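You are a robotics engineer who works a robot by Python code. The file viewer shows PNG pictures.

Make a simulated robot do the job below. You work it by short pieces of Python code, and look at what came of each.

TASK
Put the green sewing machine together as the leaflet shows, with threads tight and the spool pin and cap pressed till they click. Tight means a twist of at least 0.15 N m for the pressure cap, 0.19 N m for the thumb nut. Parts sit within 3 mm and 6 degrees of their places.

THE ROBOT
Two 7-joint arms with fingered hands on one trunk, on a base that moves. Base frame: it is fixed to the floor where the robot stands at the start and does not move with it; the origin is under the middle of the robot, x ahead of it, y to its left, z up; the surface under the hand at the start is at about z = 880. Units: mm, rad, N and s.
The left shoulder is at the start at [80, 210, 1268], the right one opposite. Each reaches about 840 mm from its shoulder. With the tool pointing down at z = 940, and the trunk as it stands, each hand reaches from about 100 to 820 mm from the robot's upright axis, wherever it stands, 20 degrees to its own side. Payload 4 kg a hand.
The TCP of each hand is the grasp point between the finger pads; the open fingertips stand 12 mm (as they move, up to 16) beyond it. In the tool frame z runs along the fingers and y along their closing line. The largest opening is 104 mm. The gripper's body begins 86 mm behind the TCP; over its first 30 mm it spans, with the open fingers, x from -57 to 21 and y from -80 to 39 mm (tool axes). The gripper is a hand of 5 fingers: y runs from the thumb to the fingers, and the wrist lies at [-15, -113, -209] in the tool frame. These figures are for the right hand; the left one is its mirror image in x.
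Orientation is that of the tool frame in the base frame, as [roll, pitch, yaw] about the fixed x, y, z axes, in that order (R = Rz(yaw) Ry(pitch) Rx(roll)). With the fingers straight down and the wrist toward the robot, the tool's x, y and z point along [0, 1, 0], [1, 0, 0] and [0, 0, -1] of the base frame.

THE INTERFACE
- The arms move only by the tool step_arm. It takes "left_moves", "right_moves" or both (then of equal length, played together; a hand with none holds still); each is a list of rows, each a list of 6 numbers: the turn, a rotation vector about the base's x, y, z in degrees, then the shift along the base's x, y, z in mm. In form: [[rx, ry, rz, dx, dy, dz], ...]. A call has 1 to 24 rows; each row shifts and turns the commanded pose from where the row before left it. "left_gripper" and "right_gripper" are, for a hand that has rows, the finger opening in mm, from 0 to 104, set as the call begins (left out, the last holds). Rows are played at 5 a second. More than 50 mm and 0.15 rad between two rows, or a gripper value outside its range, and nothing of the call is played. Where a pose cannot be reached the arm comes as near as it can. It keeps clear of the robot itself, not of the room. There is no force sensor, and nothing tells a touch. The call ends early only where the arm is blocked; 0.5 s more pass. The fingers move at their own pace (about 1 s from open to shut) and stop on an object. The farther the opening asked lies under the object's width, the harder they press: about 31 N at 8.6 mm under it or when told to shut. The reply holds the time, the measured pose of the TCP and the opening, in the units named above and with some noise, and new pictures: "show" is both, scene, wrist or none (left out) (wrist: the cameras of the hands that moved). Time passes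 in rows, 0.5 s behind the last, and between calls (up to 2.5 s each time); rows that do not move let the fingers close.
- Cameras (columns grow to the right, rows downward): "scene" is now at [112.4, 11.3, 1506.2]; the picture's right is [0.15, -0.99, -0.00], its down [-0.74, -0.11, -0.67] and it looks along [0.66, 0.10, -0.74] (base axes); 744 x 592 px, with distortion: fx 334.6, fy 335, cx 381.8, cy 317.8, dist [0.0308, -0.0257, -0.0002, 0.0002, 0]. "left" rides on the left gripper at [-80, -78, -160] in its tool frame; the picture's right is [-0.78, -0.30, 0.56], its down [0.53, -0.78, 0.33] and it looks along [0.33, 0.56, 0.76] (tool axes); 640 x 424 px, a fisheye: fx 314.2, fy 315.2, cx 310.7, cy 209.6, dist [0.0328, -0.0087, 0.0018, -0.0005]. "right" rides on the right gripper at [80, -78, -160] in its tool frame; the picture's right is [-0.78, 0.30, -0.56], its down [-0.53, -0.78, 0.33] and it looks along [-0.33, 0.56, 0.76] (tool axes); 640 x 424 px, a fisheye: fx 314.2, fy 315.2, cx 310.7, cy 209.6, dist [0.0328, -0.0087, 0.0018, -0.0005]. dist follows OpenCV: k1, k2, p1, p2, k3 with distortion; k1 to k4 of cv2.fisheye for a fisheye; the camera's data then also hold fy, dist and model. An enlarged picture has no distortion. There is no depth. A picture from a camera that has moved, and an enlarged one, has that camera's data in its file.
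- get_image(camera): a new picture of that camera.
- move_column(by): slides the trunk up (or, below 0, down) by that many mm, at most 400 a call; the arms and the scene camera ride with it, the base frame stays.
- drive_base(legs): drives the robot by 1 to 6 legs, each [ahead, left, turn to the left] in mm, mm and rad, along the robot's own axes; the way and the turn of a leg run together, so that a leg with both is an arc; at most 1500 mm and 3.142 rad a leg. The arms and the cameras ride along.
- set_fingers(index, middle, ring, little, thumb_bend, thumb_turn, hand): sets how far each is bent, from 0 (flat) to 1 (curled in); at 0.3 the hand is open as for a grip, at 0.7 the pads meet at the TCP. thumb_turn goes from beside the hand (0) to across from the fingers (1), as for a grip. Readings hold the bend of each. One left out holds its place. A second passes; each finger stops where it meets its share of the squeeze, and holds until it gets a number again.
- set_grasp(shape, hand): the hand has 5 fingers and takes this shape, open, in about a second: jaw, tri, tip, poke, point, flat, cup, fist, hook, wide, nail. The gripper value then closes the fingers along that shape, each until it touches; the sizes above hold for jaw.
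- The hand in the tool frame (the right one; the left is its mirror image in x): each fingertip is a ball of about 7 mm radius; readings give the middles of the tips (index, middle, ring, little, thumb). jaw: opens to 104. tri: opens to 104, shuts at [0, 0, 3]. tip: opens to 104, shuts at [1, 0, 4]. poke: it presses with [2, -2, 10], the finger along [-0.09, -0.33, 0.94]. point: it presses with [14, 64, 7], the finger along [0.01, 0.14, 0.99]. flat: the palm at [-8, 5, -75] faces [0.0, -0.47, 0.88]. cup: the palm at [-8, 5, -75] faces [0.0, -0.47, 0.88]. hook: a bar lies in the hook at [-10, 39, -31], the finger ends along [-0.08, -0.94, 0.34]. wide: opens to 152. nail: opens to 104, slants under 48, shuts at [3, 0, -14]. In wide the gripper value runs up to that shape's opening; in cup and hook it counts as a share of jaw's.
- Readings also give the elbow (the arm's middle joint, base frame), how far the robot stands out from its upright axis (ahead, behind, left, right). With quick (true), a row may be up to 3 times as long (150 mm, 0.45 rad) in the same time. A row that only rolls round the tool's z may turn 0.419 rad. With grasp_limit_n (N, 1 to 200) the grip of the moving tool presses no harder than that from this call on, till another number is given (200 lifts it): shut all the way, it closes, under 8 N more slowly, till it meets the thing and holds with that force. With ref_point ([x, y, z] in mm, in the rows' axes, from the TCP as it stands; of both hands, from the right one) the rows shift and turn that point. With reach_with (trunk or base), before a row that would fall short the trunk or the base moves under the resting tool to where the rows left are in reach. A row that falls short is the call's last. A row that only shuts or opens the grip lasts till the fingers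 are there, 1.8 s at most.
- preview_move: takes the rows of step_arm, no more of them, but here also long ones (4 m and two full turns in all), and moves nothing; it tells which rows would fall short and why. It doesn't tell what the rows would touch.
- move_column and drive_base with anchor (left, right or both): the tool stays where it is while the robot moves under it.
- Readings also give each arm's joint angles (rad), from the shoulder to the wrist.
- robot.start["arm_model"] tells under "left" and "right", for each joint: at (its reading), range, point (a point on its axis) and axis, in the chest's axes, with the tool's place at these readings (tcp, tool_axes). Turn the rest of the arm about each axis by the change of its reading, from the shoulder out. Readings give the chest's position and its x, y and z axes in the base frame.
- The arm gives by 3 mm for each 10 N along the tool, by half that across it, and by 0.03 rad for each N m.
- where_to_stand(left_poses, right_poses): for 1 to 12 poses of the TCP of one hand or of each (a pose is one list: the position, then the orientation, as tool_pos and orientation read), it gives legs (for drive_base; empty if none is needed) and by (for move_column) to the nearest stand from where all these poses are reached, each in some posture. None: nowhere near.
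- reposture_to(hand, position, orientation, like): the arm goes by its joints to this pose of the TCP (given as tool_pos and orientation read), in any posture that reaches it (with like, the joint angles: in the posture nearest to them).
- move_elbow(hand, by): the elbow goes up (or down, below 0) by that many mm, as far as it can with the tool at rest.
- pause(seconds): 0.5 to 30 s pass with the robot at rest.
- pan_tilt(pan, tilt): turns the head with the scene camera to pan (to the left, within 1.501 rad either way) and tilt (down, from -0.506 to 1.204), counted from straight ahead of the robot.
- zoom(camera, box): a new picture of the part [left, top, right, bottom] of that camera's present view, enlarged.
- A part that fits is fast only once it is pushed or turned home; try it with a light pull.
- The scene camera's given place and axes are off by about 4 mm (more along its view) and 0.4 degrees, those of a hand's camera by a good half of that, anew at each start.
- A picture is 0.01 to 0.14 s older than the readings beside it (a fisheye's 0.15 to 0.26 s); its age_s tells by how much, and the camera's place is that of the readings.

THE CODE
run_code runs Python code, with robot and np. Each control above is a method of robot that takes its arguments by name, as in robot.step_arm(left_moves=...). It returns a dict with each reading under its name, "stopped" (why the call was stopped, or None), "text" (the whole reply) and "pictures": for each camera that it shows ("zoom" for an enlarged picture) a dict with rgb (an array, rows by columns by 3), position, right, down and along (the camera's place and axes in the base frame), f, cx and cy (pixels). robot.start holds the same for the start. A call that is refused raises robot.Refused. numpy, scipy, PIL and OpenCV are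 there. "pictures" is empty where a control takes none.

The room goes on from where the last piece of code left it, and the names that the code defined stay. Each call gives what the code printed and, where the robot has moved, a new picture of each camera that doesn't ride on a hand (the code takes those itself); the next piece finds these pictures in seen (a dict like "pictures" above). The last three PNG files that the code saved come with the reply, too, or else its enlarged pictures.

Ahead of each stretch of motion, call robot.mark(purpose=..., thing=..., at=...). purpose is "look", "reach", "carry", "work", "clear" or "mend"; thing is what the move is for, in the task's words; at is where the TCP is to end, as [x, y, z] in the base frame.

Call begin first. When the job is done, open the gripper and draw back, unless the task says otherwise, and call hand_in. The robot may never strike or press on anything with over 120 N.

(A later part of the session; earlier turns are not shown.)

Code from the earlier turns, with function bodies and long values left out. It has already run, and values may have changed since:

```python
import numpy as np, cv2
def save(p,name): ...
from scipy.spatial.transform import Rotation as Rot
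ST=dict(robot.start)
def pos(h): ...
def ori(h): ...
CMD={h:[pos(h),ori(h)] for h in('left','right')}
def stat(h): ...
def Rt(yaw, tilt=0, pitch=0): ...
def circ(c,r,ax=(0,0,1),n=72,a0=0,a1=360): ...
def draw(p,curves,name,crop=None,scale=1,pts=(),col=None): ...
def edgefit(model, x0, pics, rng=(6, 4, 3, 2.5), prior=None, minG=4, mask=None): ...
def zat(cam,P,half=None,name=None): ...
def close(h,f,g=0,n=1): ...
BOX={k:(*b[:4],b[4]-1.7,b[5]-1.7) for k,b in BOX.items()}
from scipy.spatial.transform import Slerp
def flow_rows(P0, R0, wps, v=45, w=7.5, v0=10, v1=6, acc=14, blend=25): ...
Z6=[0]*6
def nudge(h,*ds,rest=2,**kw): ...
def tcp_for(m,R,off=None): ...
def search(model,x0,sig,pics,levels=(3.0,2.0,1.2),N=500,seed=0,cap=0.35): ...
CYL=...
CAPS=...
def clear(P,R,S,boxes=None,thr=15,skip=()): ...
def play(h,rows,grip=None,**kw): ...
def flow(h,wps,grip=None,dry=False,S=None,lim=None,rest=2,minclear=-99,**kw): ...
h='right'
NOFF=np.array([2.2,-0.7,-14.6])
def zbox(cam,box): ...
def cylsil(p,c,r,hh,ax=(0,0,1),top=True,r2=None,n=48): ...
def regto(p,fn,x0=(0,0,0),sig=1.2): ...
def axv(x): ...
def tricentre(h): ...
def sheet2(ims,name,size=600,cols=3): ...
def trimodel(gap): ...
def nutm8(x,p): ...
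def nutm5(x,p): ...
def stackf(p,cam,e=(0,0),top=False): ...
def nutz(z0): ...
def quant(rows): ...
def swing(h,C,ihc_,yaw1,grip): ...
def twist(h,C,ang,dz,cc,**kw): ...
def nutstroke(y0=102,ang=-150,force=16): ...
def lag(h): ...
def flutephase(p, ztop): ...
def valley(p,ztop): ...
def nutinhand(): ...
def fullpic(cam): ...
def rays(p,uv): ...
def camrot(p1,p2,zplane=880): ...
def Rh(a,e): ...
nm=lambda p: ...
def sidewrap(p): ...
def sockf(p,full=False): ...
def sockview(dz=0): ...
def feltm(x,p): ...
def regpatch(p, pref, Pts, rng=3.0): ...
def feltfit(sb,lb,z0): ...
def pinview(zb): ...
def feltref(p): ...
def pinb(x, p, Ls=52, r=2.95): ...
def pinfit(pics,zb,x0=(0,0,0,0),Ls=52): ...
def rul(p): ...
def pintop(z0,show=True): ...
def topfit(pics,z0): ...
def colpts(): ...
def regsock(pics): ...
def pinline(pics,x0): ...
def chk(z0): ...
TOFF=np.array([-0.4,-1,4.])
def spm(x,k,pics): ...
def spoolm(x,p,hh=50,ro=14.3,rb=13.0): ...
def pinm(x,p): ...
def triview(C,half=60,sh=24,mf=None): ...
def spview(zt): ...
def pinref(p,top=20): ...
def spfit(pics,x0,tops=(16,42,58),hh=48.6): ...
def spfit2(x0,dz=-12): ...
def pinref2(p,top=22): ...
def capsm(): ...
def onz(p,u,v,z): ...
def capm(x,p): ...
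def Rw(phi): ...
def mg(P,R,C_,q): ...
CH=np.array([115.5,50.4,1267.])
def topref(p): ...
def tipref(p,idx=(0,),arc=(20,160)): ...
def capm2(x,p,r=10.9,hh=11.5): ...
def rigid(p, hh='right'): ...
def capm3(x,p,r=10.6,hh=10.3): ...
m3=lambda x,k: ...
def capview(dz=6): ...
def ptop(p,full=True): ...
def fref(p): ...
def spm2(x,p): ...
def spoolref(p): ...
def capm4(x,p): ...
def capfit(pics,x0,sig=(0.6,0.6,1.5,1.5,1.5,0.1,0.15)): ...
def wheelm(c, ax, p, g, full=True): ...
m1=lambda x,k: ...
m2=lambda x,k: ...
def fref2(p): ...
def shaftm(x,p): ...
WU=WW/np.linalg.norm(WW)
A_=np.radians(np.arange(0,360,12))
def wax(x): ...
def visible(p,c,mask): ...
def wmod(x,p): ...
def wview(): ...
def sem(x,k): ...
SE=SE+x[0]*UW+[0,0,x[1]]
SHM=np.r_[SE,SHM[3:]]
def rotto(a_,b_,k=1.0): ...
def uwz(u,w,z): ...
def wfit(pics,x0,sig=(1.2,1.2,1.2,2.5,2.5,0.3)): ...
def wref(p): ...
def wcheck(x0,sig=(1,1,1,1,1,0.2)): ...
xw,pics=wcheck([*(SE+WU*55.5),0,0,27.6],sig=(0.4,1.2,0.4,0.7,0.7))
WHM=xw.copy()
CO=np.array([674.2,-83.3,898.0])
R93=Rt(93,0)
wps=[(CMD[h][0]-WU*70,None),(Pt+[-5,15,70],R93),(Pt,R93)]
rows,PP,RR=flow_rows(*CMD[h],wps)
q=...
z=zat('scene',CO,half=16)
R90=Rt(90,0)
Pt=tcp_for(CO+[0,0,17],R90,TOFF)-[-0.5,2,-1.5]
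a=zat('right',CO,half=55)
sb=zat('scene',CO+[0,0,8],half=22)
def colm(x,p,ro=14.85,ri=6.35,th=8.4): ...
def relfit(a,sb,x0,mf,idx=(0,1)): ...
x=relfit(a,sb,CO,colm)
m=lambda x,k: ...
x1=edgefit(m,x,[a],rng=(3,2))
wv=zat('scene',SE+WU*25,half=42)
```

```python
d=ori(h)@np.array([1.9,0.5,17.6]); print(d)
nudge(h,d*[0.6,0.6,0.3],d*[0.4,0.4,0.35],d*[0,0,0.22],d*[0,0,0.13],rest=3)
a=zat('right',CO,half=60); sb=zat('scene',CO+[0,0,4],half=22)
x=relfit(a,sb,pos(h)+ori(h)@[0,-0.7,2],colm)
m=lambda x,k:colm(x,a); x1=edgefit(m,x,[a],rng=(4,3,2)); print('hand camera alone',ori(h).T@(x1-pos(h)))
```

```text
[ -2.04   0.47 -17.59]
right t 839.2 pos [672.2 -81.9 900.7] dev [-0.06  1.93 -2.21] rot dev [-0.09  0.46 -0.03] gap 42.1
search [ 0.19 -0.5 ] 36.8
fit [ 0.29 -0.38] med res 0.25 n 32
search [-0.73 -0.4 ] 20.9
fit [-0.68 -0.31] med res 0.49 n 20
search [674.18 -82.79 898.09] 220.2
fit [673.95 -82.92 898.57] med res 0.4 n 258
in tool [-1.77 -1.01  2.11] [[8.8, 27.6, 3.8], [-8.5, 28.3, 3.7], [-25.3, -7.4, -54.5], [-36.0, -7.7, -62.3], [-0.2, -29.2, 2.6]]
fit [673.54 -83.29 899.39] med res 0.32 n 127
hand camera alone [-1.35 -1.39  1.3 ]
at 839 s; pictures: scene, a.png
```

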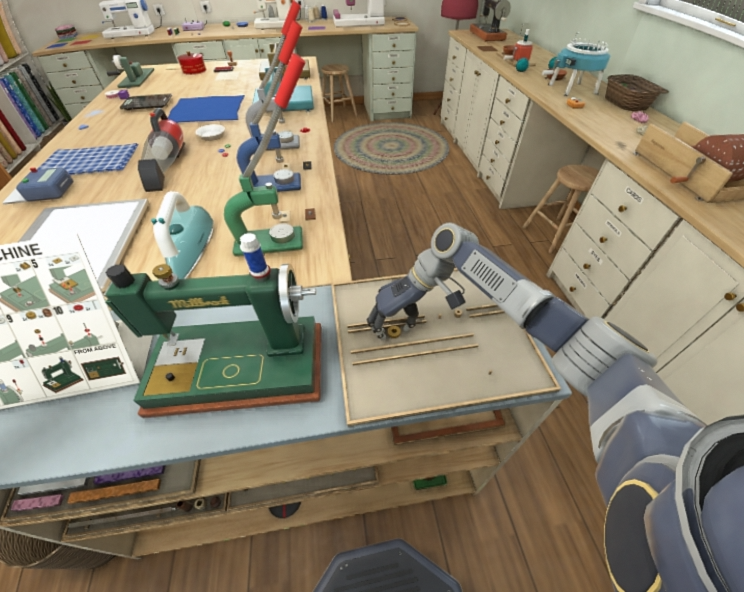

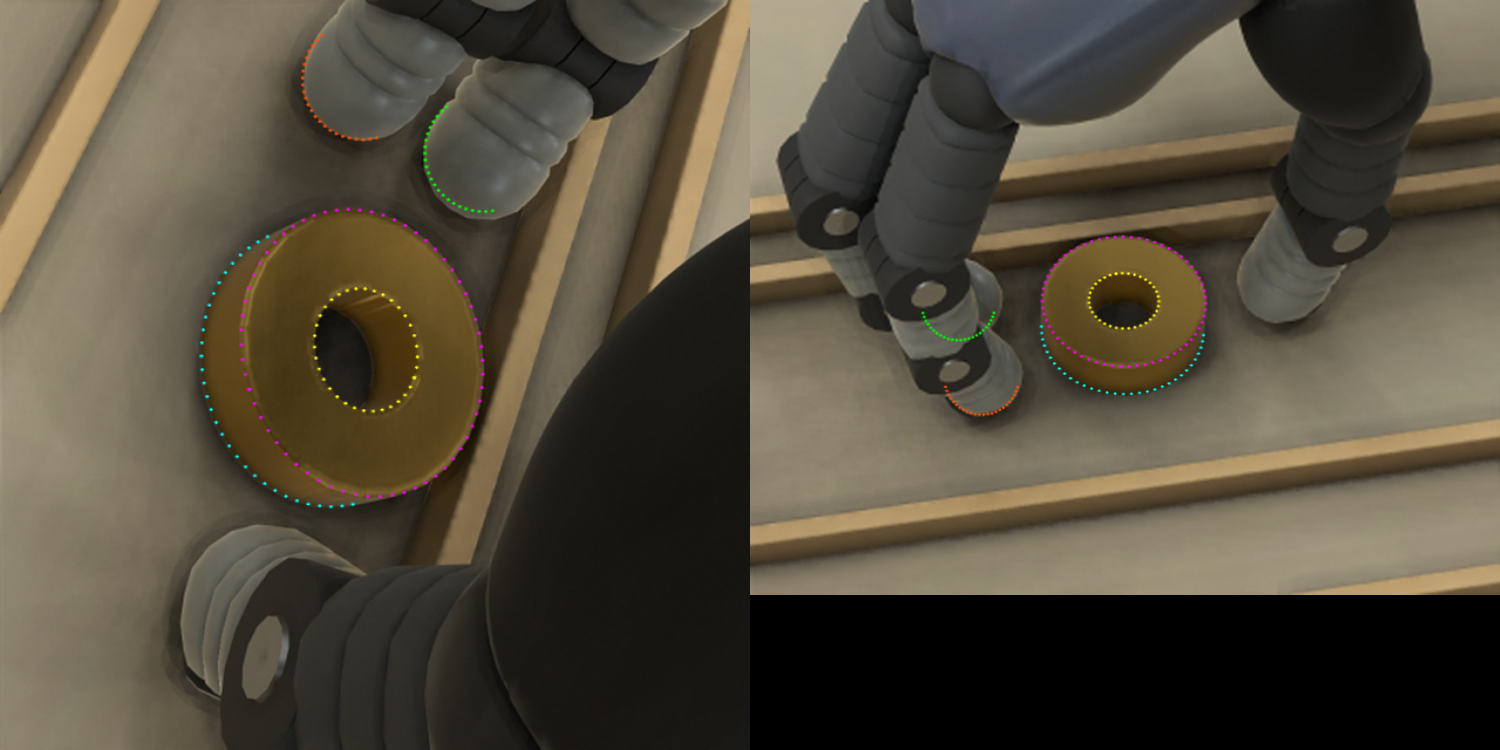

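```python
nudge(h,ori(h)@np.array([-1.2,-0.2,0.3]),rest=1)
close(h,8,n=3); print(tricentre(h),ST['right_fingertips'])
robot.mark(purpose='carry',thing='brass collar',at=[657,85,1076])
nudge(h,(0,0,3),(0,0,7),(0,0,10),rest=3); print(tricentre(h),ST['right_fingertips'])
c0=pos(h)+ori(h)@[0,0,1.5]
a=zat('right',c0,half=60); sb=zat('scene',c0,half=22)
regto(a,lambda p:tipref(p,(0,1)),sig=1.0); regto(sb,lambda p:tipref(p,(0,)),sig=1.2)
m=lambda x,k:colm(x,(a,sb)[k]); x=search(m,[*c0,0,0],[1.2,1.2,1.2,3,3],[a,sb],N=400); x=edgefit(m,x,[a,sb],rng=(3,2))
sheet2([draw(p_,m(x,k)+tipref(p_,(0,1)),None) for k,p_ in enumerate((a,sb))],'a.png',size=750); print('in tool',ori(h).T@(x[:3]-pos(h)),ori(h).T@axv(x[3:5]))
```

```text
right t 839.9 pos [674.4 -82.2 901.6] dev [ 0.94  1.83 -1.01] rot dev [-0.09  0.52 -0.03] gap 41.4
right t 842.3 pos [674.2 -82.2 901.5] dev [ 0.74  1.83 -1.11] rot dev [-0.09  0.46 -0.03] gap 20.3
tips [7.8, 15.9, 4.0] [0.3, -22.1, 3.1] mid [670.12 -85.3  897.99]
(array([-1.03, -2.1 ]), np.float64(20.047656824232938)) [[7.8, 15.9, 4.0], [-9.0, 16.3, 3.4], [-25.2, -6.0, -64.1], [-36.2, -5.7, -70.3], [0.3, -22.1, 3.1]]
right t 843.7 pos [673.4 -81.5 920.3] dev [-0.06  2.53 -2.31] rot dev [-0.09  0.52 -0.03] gap 19.6
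(array([-0.03, -1.85]), np.float64(20.248022982225496)) [[9.7, 15.9, 3.7], [-9.0, 16.3, 3.4], [-25.4, -5.0, -64.7], [-37.2, -6.6, -69.7], [0.3, -22.1, 3.1]]
search [-2.66  1.13] 32.6
fit [-2.58  1.18] med res 0.55 n 45
search [-1.12  0.85] 17.9
fit [-1.05  0.75] med res 0.53 n 22
search [673.14 -83.57 916.98   0.06  -1.8 ] 169.7
fit [673.01 -83.6  917.18   0.11  -1.43] med res 0.48 n 205
in tool [ 0.36 -2.09  3.13] [ 0.01 -0.03 -1.  ]
at 844 s; pictures: scene, a.png
```

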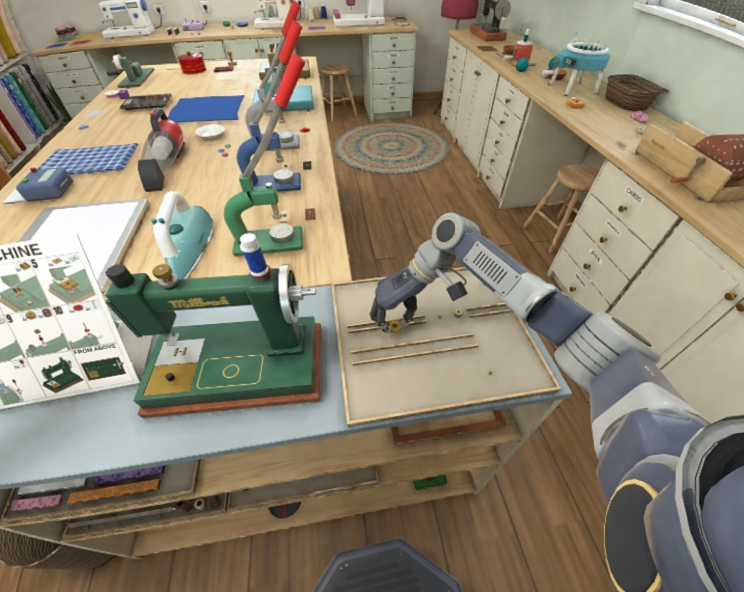

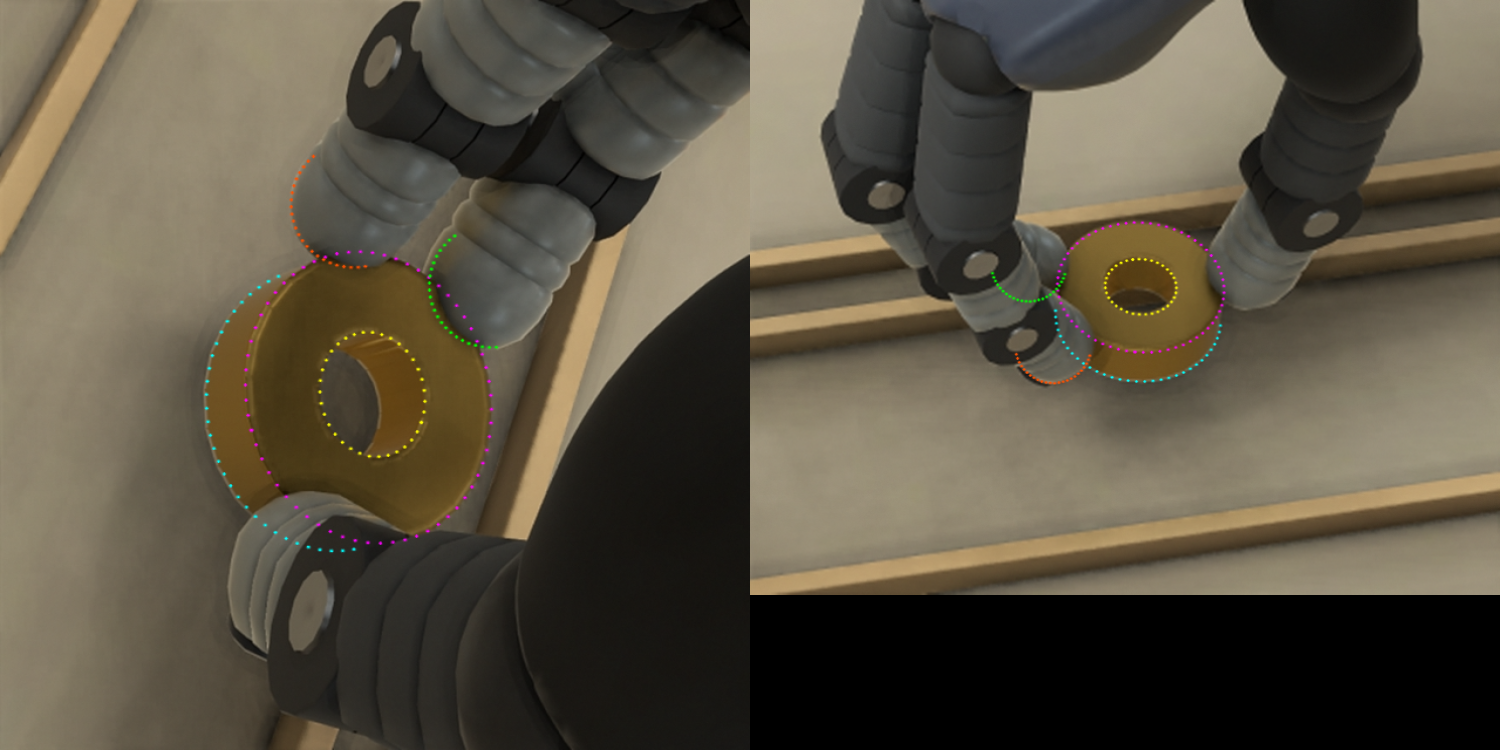

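```python
IHK=np.array([0.2,-2.0,11.2]); RK=Rw(-20)
Pt=SE-WU*6.5-RK@IHK-[0.6,2.4,-1.8]
SK_=np.vstack([trimodel(20),np.c_[10.5*np.cos(A_),10.5*np.sin(A_)-2,np.full(len(A_),7.0),np.full(len(A_),4.4)]])
sl=Slerp([0,1],Rot.from_matrix([CMD[h][1],RK])); print(np.degrees(Rot.from_matrix(RK@CMD[h][1].T).magnitude()))
wps=[(CMD[h][0]+[-3,5,60],sl(0.12).as_matrix()),(Pt-WU*45,RK),(Pt,RK)]
flow(h,wps,S=SK_,rest=4,minclear=0); print(tricentre(h),ST['right_fingertips'])
def kview():
    c=SE+WU*10
    return zat('right',c+WU*8,half=120),zat('scene',c+WU*8,half=42),zat('left',SE+[0,0,12],half=30)
pics=kview()
def kmod(x,p,ro=14.85,ri=6.35,th=8.4):
    ax=wax(x[3:5]); ci=np.array(x[:3]); c=ci+ax*th
    if p['cam']=='left': return [circ(ci,ro,ax,n=30,a0=115,a1=250)]
    s=cylsil(p,c,ro,th,ax,n=64); o=[circ(c,ro-0.3,ax,n=64),s[1]]+[np.linspace(q[0],q[-1],12) for q in s[2:]]
    return o+([circ(c,ri+0.2,ax,n=36)] if p['cam']=='right' else [])
def kref(p):
    o=wmod(np.r_[WHM[:5],27.5],p)
    return o[:2] if p['cam']=='left' else o[:3]+(shaftm(SHM,p)[3:] if p['cam']=='scene' else [])
k0=np.r_[pos(h)+ori(h)@IHK,0,0]
sheet2([draw(p_,kmod(k0,p_)+kref(p_),None) for p_ in pics],'a.png',size=850,cols=2)
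```

```text
112.09962103836169
rows 20 near {} | every row is in reach
right t 848.6 pos [ 654.5   49.  1075.7] dev [ 0.2   0.57 -2.73] rot dev [0.08 0.47 0.38] gap 0.0
elbow [243.3, -219.4, 978.3] [0.682, 0.307, -0.901, 1.473, 2.032, -0.649, -0.398]
(array([-0.13,  3.49]), np.float64(9.346210080584262)) [[9.1, 2.0, 4.5], [-9.3, 1.7, 3.3], [-26.3, -5.3, -66.1], [-36.7, -4.2, -70.5], [0.9, -5.8, 2.6]]
at 849 s; pictures: scene, a.png
```

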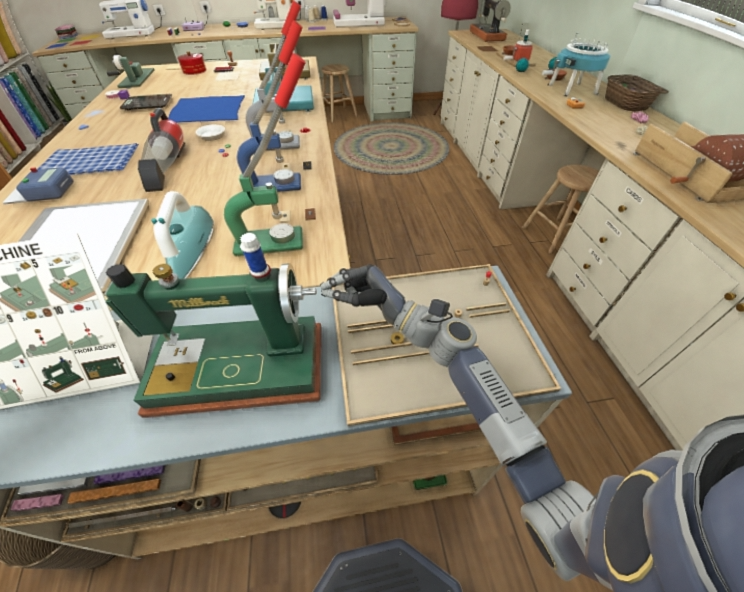

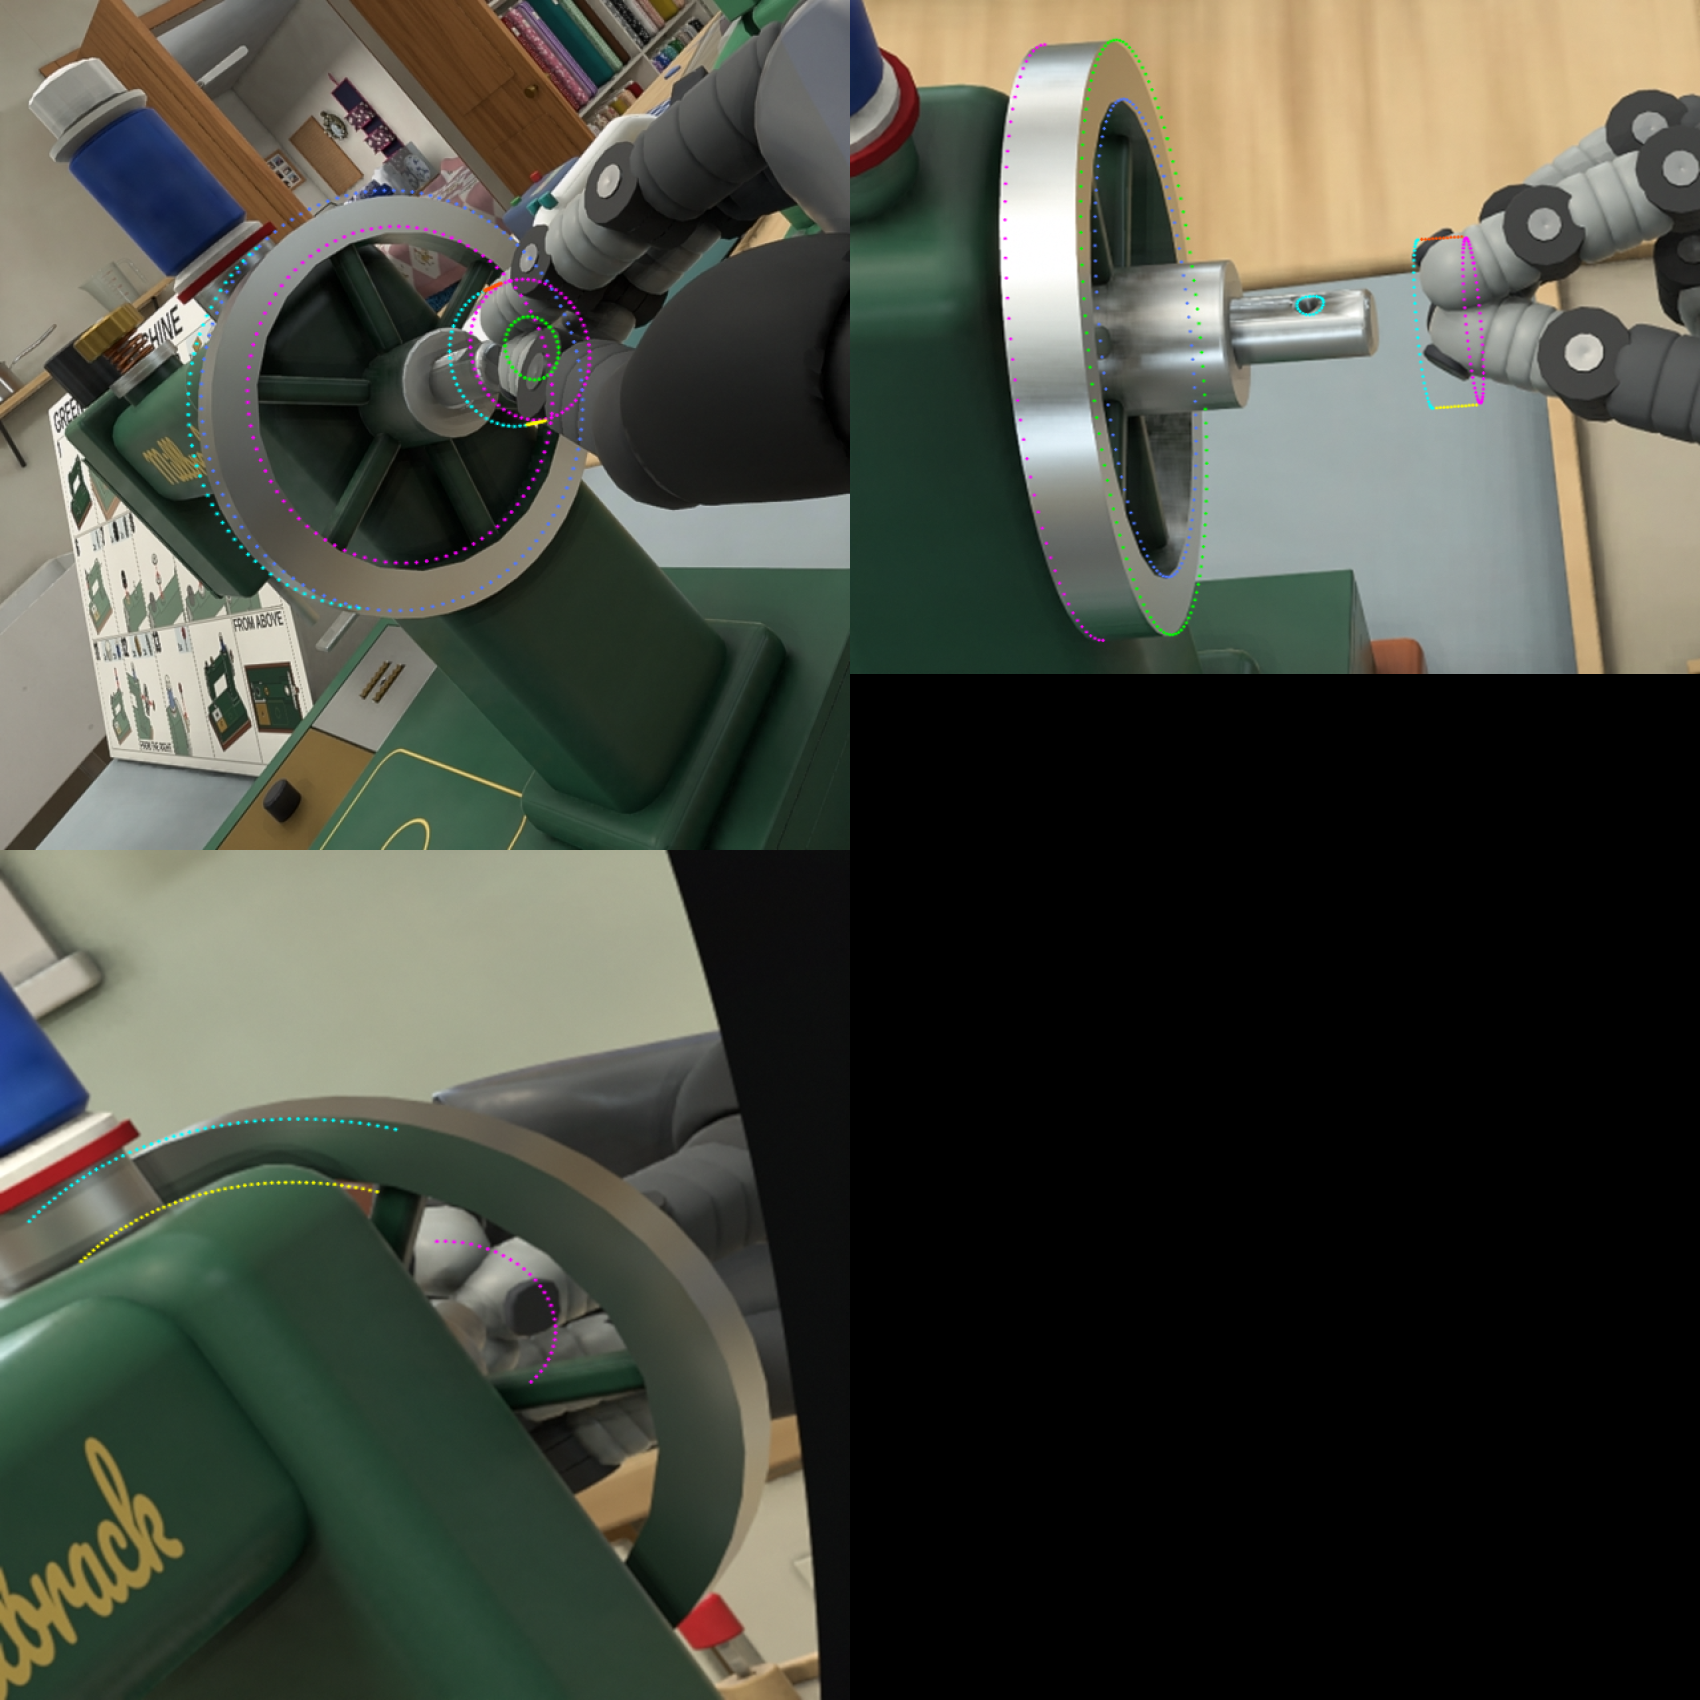

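```python
z=zbox('scene',[372,318,424,360]); save(z,'a.png'); print(NOFF)
```

```text
[  2.2  -0.7 -14.6]
at 849 s; pictures: a.png
```

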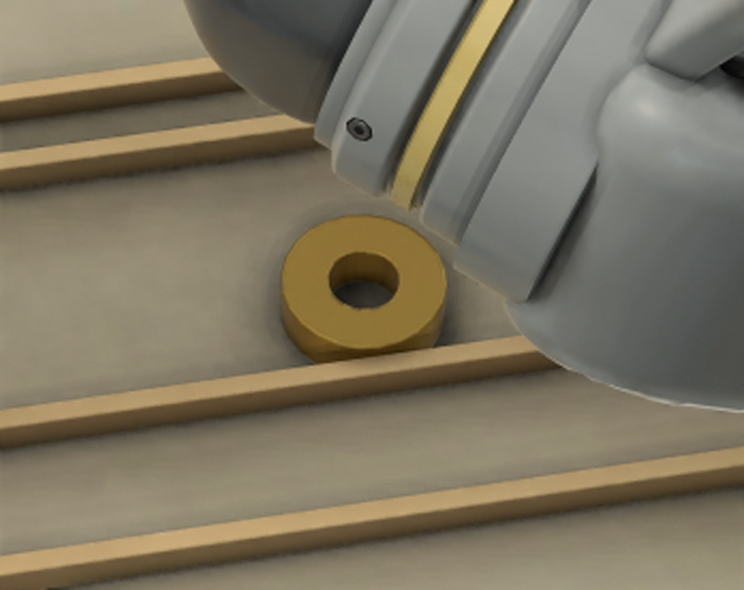

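```python
m=lambda x,k:colm([x[0],x[1],898.0],z)[::2]; x=search(m,[655,-87],[3,3],[z],N=300); x=edgefit(m,x,[z],rng=(3,2)); CO=np.array([*x,898.0])
R80p=Rt(80,0,0)
for pit in (1.5,-1.5): print(pit,(Rt(80,0,pit)@np.array([0,-21,0]))[2])
RP_=Rt(80,0,-1.2) if (Rt(80,0,-1.2)@np.array([0,-21,0]))[2]<0 else Rt(80,0,1.2)
print(clear(tcp_for(CO-[0,0,1.5],RP_,TOFF),RP_,trimodel(40)))
robot.mark(purpose='mend',thing='brass collar',at=[float(CO[0]),float(CO[1]),900])
Pt=tcp_for(CO+[0,0,12],RP_,TOFF)-[0.5,2.2,-2.2]
sl=Slerp([0,1],Rot.from_matrix([CMD[h][1],RP_]))
flow(h,[(CMD[h][0]-WU*35,sl(0.08).as_matrix()),(Pt+[-2,8,55],RP_),(Pt,RP_)],grip=40,lim=200,S=trimodel(40),rest=3,w=8.3,v=48,minclear=0)
a=zat('right',CO,half=58); sb=zat('scene',CO+[0,0,6],half=22)
x=relfit(a,sb,CO,colm)
m=lambda x,k:colm(x,a); x1=edgefit(m,x,[a],rng=(4,3,2)); print('hand camera alone',ori(h).T@(x1-pos(h)),'readings',ori(h).T@(CO-pos(h)))
```

```text
search [653.18 -85.85] 94.7
fit [653.12 -85.86] med res 0.38 n 100
1.5 0.5497159144653361
-1.5 -0.5497159144653361
{'d3': (1.9, [8, 26, 4])}
rows 18 near {} | every row is in reach
right t 853.1 pos [650.2 -86.2 916.8] dev [-2.18  0.89  0.58] rot dev [ 0.04  0.34 -0.06] gap 38.9
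elbow [370.2, -331.8, 1098.1] [0.686, 0.991, -1.227, 1.176, 1.497, -1.29, -1.096]
search [-1.74  2.13] 34.5
fit [-1.62  2.2 ] med res 0.3 n 36
search [0.6  1.18] 12.7
fit [0.76 1.2 ] med res 0.5 n 15
search [650.66 -85.78 899.39] 198.5
fit [650.58 -85.96 899.45] med res 0.61 n 217
in tool [-0.43 -0.05 17.35] [[8.4, 26.6, 4.2], [-8.8, 27.1, 3.9], [-25.3, -7.6, -56.5], [-35.4, -8.6, -61.8], [0.2, -27.5, 3.5]]
fit [652.07 -84.81 896.88] med res 0.44 n 113
hand camera alone [-1.72  1.29 19.95] readings [-2.93  0.46 18.8 ]
at 853 s; pictures: scene, a.png
```

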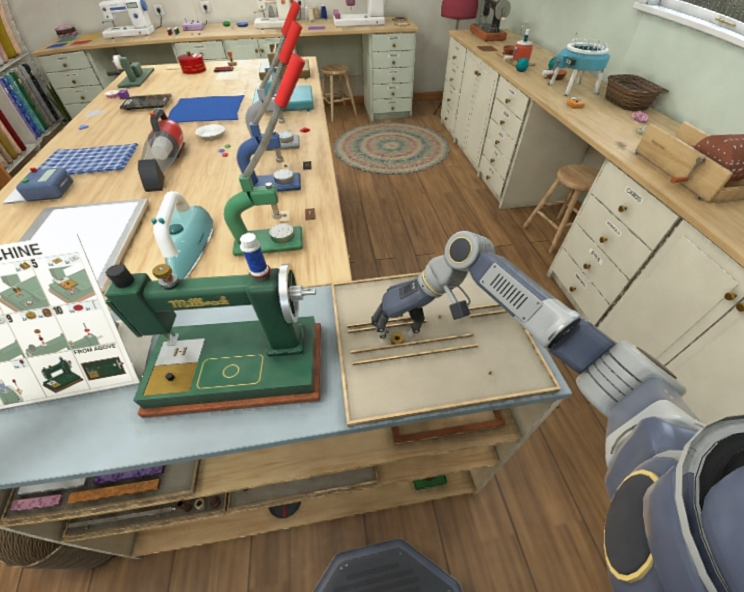

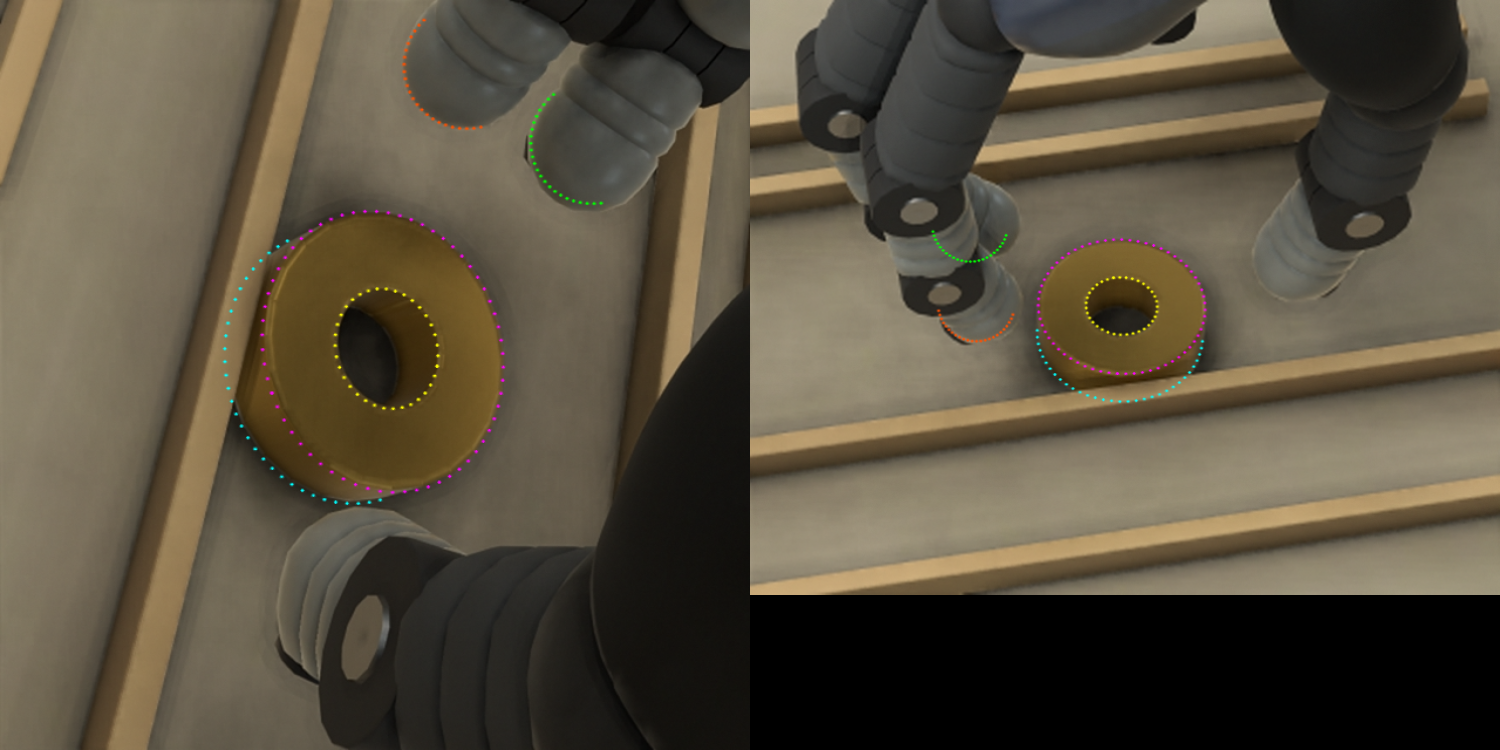

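```python
d=ori(h)@np.array([-2.2,2.2,18.9]); print(d)
nudge(h,d*[0.6,0.6,0.3],d*[0.4,0.4,0.35],d*[0,0,0.22],d*[0,0,0.13],rest=3)
a=zat('right',CO,half=60); sb=zat('scene',CO+[0,0,4],half=22)
x=relfit(a,sb,pos(h)+ori(h)@[0,-0.7,1.5],colm)
m=lambda x,k:colm(x,a); x1=edgefit(m,x,[a],rng=(4,3,2)); print('hand camera alone',ori(h).T@(x1-pos(h)),'readings',ori(h).T@(CO-pos(h)))
```

```text
[  2.51   2.18 -18.86]
right t 854.6 pos [655.  -84.1 902.4] dev [0.11 0.8  5.04] rot dev [-0.13  0.37 -0.17] gap 40.7
search [ 0.57 -0.79] 36.2
fit [ 0.62 -0.64] med res 0.31 n 33
search [ 0.51 -1.45] 20.7
fit [ 0.71 -1.22] med res 0.25 n 18
search [652.4  -86.23 900.63] 194.5
fit [652.42 -86.33 900.64] med res 0.56 n 229
in tool [ 2.13 -2.68  1.73] [[8.4, 26.6, 4.2], [-8.8, 27.1, 3.9], [-25.3, -7.6, -56.5], [-35.4, -8.6, -61.8], [0.5, -28.6, 2.8]]
fit [653.56 -85.38 898.55] med res 0.48 n 117
hand camera alone [ 1.17 -1.58  3.83] readings [ 1.51 -2.14  4.37]
at 855 s; pictures: scene, a.png
```

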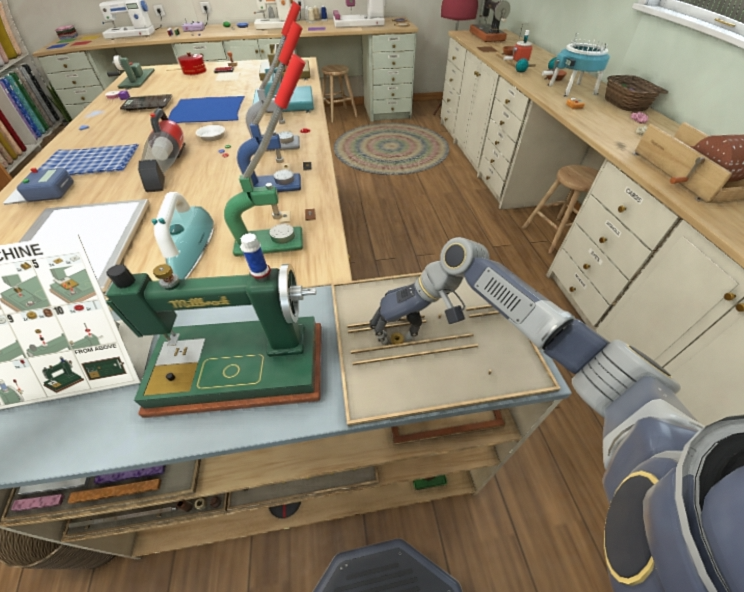

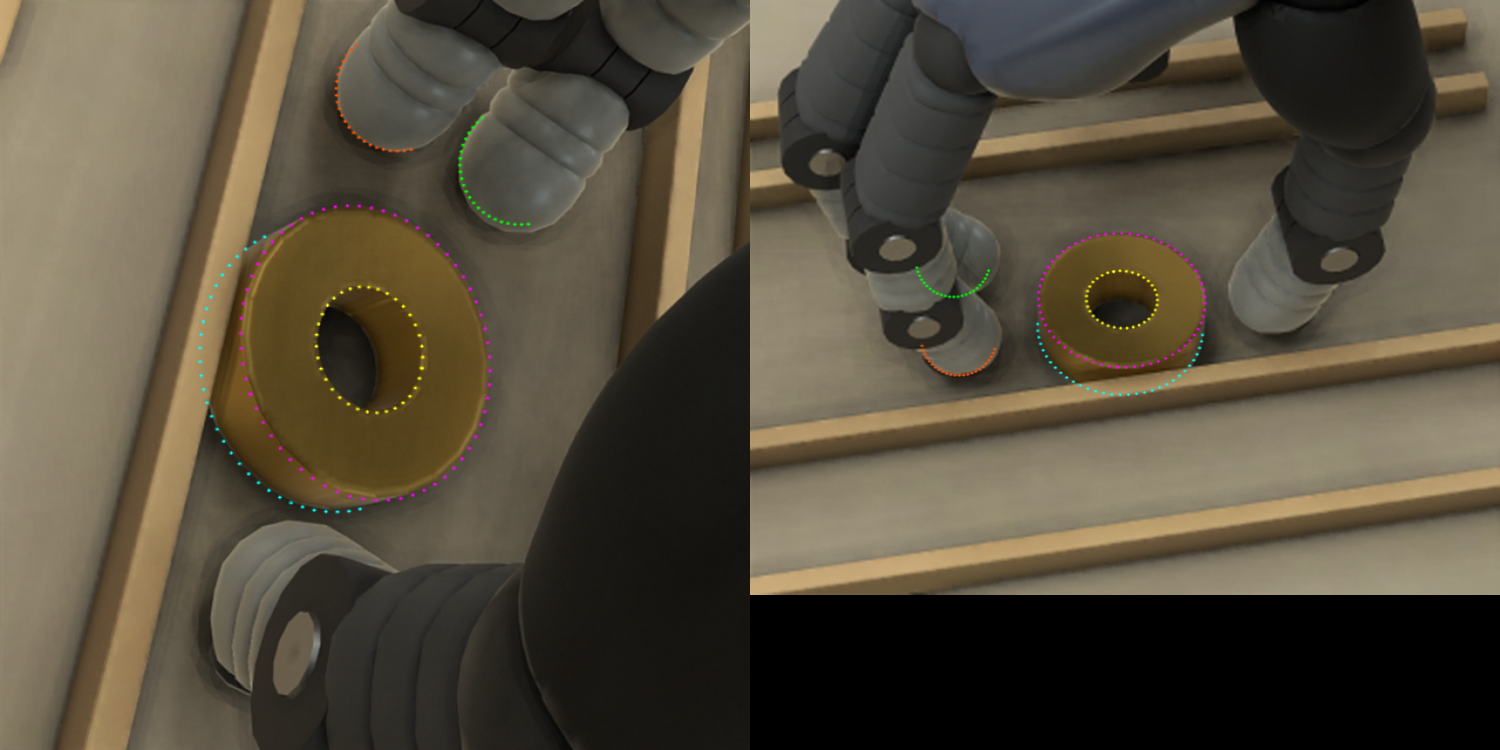

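```python
nudge(h,(0,0,2.2),rest=0)
close(h,7,n=3); print(tricentre(h),ST['right_fingertips'],CMD[h][0])
a=zat('right',CO,half=60); sb=zat('scene',CO+[0,0,4],half=22)
x=relfit(a,sb,pos(h)+ori(h)@[0,-1.5,2.5],colm)
def railx(k,y): (x0,y0),(x1,y1)=CAPS[k]; return x0+(x1-x0)*(y-y0)/(y1-y0)
print(railx('d1',-86),railx('d2',-86))
```

```text
right t 855.0 pos [655.  -84.1 902.4] dev [0.11 0.8  2.84] rot dev [-0.29  0.46 -0.12] gap 40.7
right t 856.9 pos [655.5 -84.2 902.6] dev [0.61 0.7  3.04] rot dev [-0.09  0.25 -0.06] gap 20.7
tips [8.8, 15.4, 3.4] [0.2, -23.7, 2.5] mid [650.34 -87.44 899.59]
(array([ 2.64, -3.74]), np.float64(20.107805738640838)) [[8.8, 15.4, 3.4], [-8.5, 13.0, 3.2], [-25.3, -7.3, -60.9], [-36.1, -7.9, -68.2], [0.2, -23.7, 2.5]] [654.89 -84.9  899.56]
search [-0.59 -0.04] 30.0
fit [-0.58  0.06] med res 0.39 n 31
search [-0.71 -1.69] 20.2
fit [-0.93 -1.54] med res 0.38 n 20
search [653.   -87.45 900.46] 164.9
fit [653.13 -87.41 900.32] med res 0.69 n 204
in tool [ 1.76 -3.62  2.22] [[8.8, 15.4, 3.4], [-8.5, 13.0, 3.2], [-25.3, -7.3, -60.9], [-36.1, -7.9, -68.2], [0.2, -23.7, 2.5]]
709.4572266455314 694.2297360028842
at 857 s; pictures: scene, a.png
```

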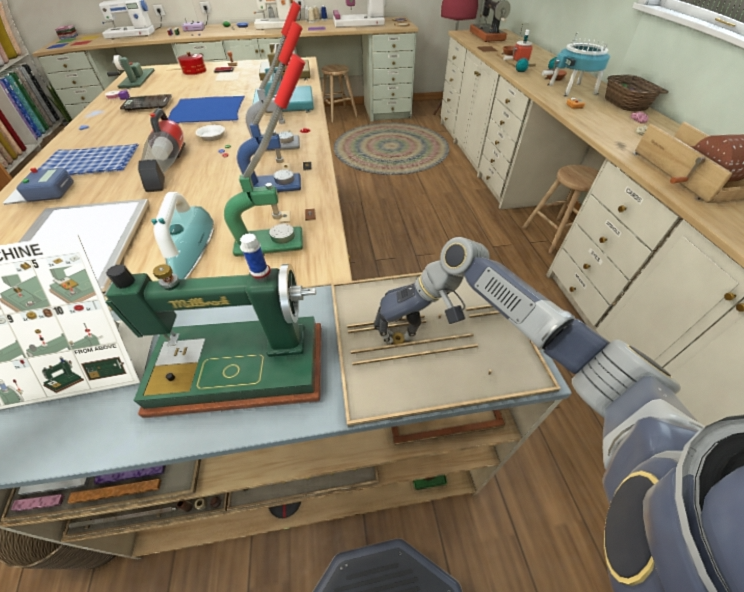

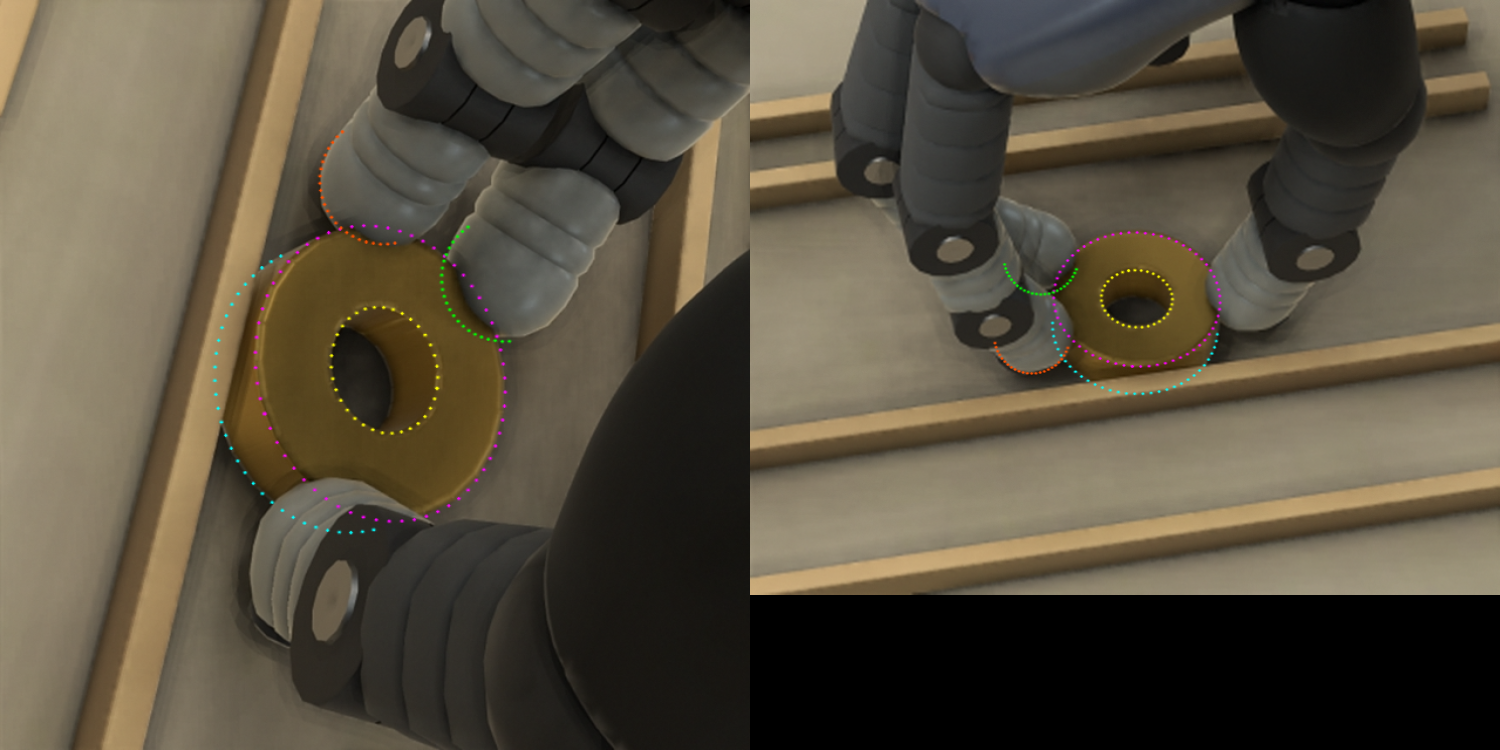

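```python
off=np.array([2.0,-3.5,0]); P0_,R0_=CMD[h]; c_cmd=P0_+R0_@off
robot.mark(purpose='mend',thing='brass collar',at=[706,-89,903])
Rn=Rt(-2,0); c1=c_cmd+[49.4,0,10.5]
rows=[[0,0,0,0,0,4.5],[0,0,0,0,0,5],[0,0,0,8,0,1.0],[0,0,0,16,0,0],[0,0,0,16,0,0],[0,0,0,9.4,0,0]]
sl=Slerp([0,1],Rot.from_matrix([R0_,Rn])); Pp=c1-R0_@off; Rp=R0_
for t_ in np.linspace(0,1,11)[1:]:
    R_=sl(t_).as_matrix(); P_=c1-R_@off; rows.append(list(np.degrees(Rot.from_matrix(R_@Rp.T).as_rotvec()))+list(P_-Pp)); Pp,Rp=P_,R_
rows+=[[0,0,0,0,0,-3],[0,0,0,0,0,-3],[0,0,0,0,0,-2.5]]
print(robot.preview_move(right_moves=[[float(v) for v in r_] for r_ in rows])['text'].split('\n')[0])
r=play(h,rows+[Z6]*3); stat(h); print(tricentre(h),ST['right_fingertips'],CMD[h][0])
c0=pos(h)+ori(h)@[0,-2,0]
a=zat('right',c0,half=60); sb=zat('scene',c0,half=22)
regto(a,lambda p:tipref(p,(0,1)),sig=1.0)
m=lambda x,k:colm(x,a); x1=search(m,[*c0,0,0],[1.5,1.5,1.5,2,2],[a],N=400); x1=edgefit(m,x1,[a],rng=(3,2)); print('in tool',ori(h).T@(x1[:3]-pos(h)),ori(h).T@axv(x1[3:5]))
sheet2([draw(a,m(x1,0)+tipref(a,(0,1)),None),draw(sb,[],None)],'a.png',size=750)
```

```text
every row is in reach
right t 861.5 pos [704.6 -89.1 901.9] dev [-0.54  1.02  0.42] rot dev [ 0.29 -0.04 -0.22] gap 20.9
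(array([ 2.79, -3.39]), np.float64(19.72548007482312)) [[8.8, 15.4, 3.4], [-9.3, 12.2, 3.3], [-26.3, -4.7, -64.6], [-36.3, -5.2, -69.7], [-0.1, -22.9, 2.2]] [705.14 -90.12 901.48]
search [-2.36  2.12] 14.7
fit [-2.4   2.11] med res 0.31 n 15
search [701.44 -86.04 903.49  -0.81  -0.55] 95.5
fit [701.09 -85.58 904.37  -0.56  -1.05] med res 0.5 n 110
in tool [ 3.39 -3.64 -2.46] [-0.01 -0.01 -1.  ]
at 862 s; pictures: scene, a.png
```

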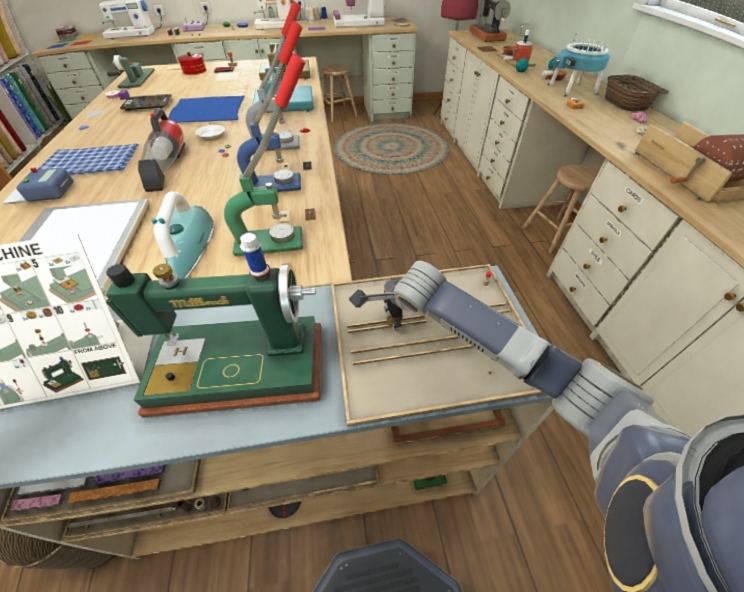

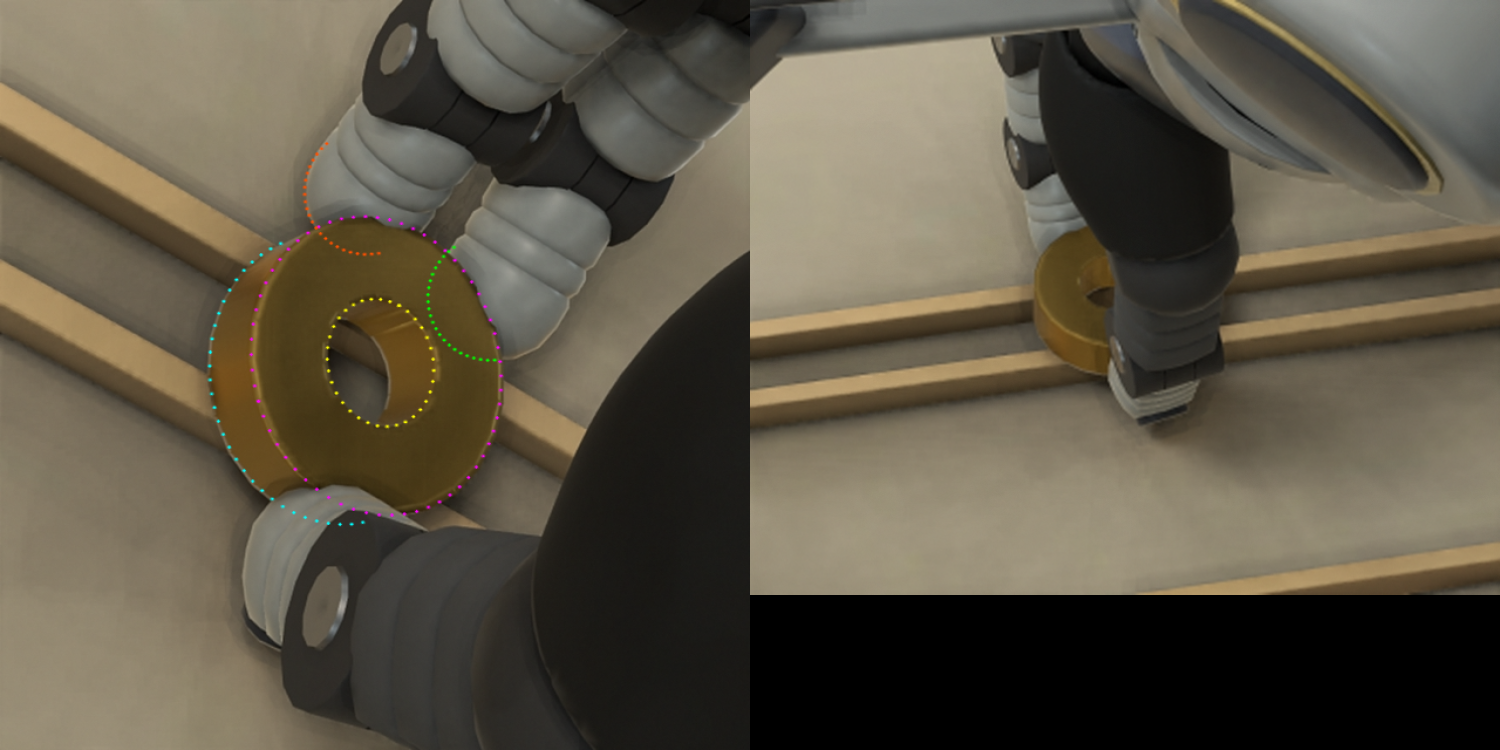

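```python
r=play(h,[[0,0,0,0,0,1.0]],grip=36,grasp_limit_n=200); stat(h)
nudge(h,ori(h)@np.array([2.7,-1.6,0]),rest=3)
a=zat('right',c0,half=60); regto(a,lambda p:tipref(p,(0,1)),sig=1.0)
m=lambda x,k:colm(x,a); x1=search(m,pos(h)+ori(h)@[0,-1.5,-1.5],[1.5,1.5,1.5],[a],N=300); x1=edgefit(m,x1,[a],rng=(3,2)); print('in tool',ori(h).T@(x1[:3]-pos(h)),ST['right_fingertips'])
draw(a,m(x1,0)+tipref(a,(0,1)),'a.png')
```

```text
right t 862.2 pos [705.4 -87.8 900.7] dev [ 0.26  2.32 -1.78] rot dev [ 0.29  0.14 -0.17] gap 25.5
right t 863.2 pos [703.9 -85.3 900.9] dev [ 0.26  2.07 -1.6 ] rot dev [ 0.29  0.02 -0.11] gap 35.3
search [-1.6   0.23] 30.2
fit [-1.82  0.13] med res 0.35 n 29
search [701.51 -83.84 905.42] 109.8
fit [701.43 -83.73 905.67] med res 0.31 n 122
in tool [ 1.5  -2.53 -4.76] [[9.1, 25.3, 3.6], [-7.9, 24.3, 4.9], [-25.0, -7.1, -55.2], [-36.1, -8.5, -62.8], [0.1, -26.4, 3.4]]
at 863 s; pictures: scene, a.png
```

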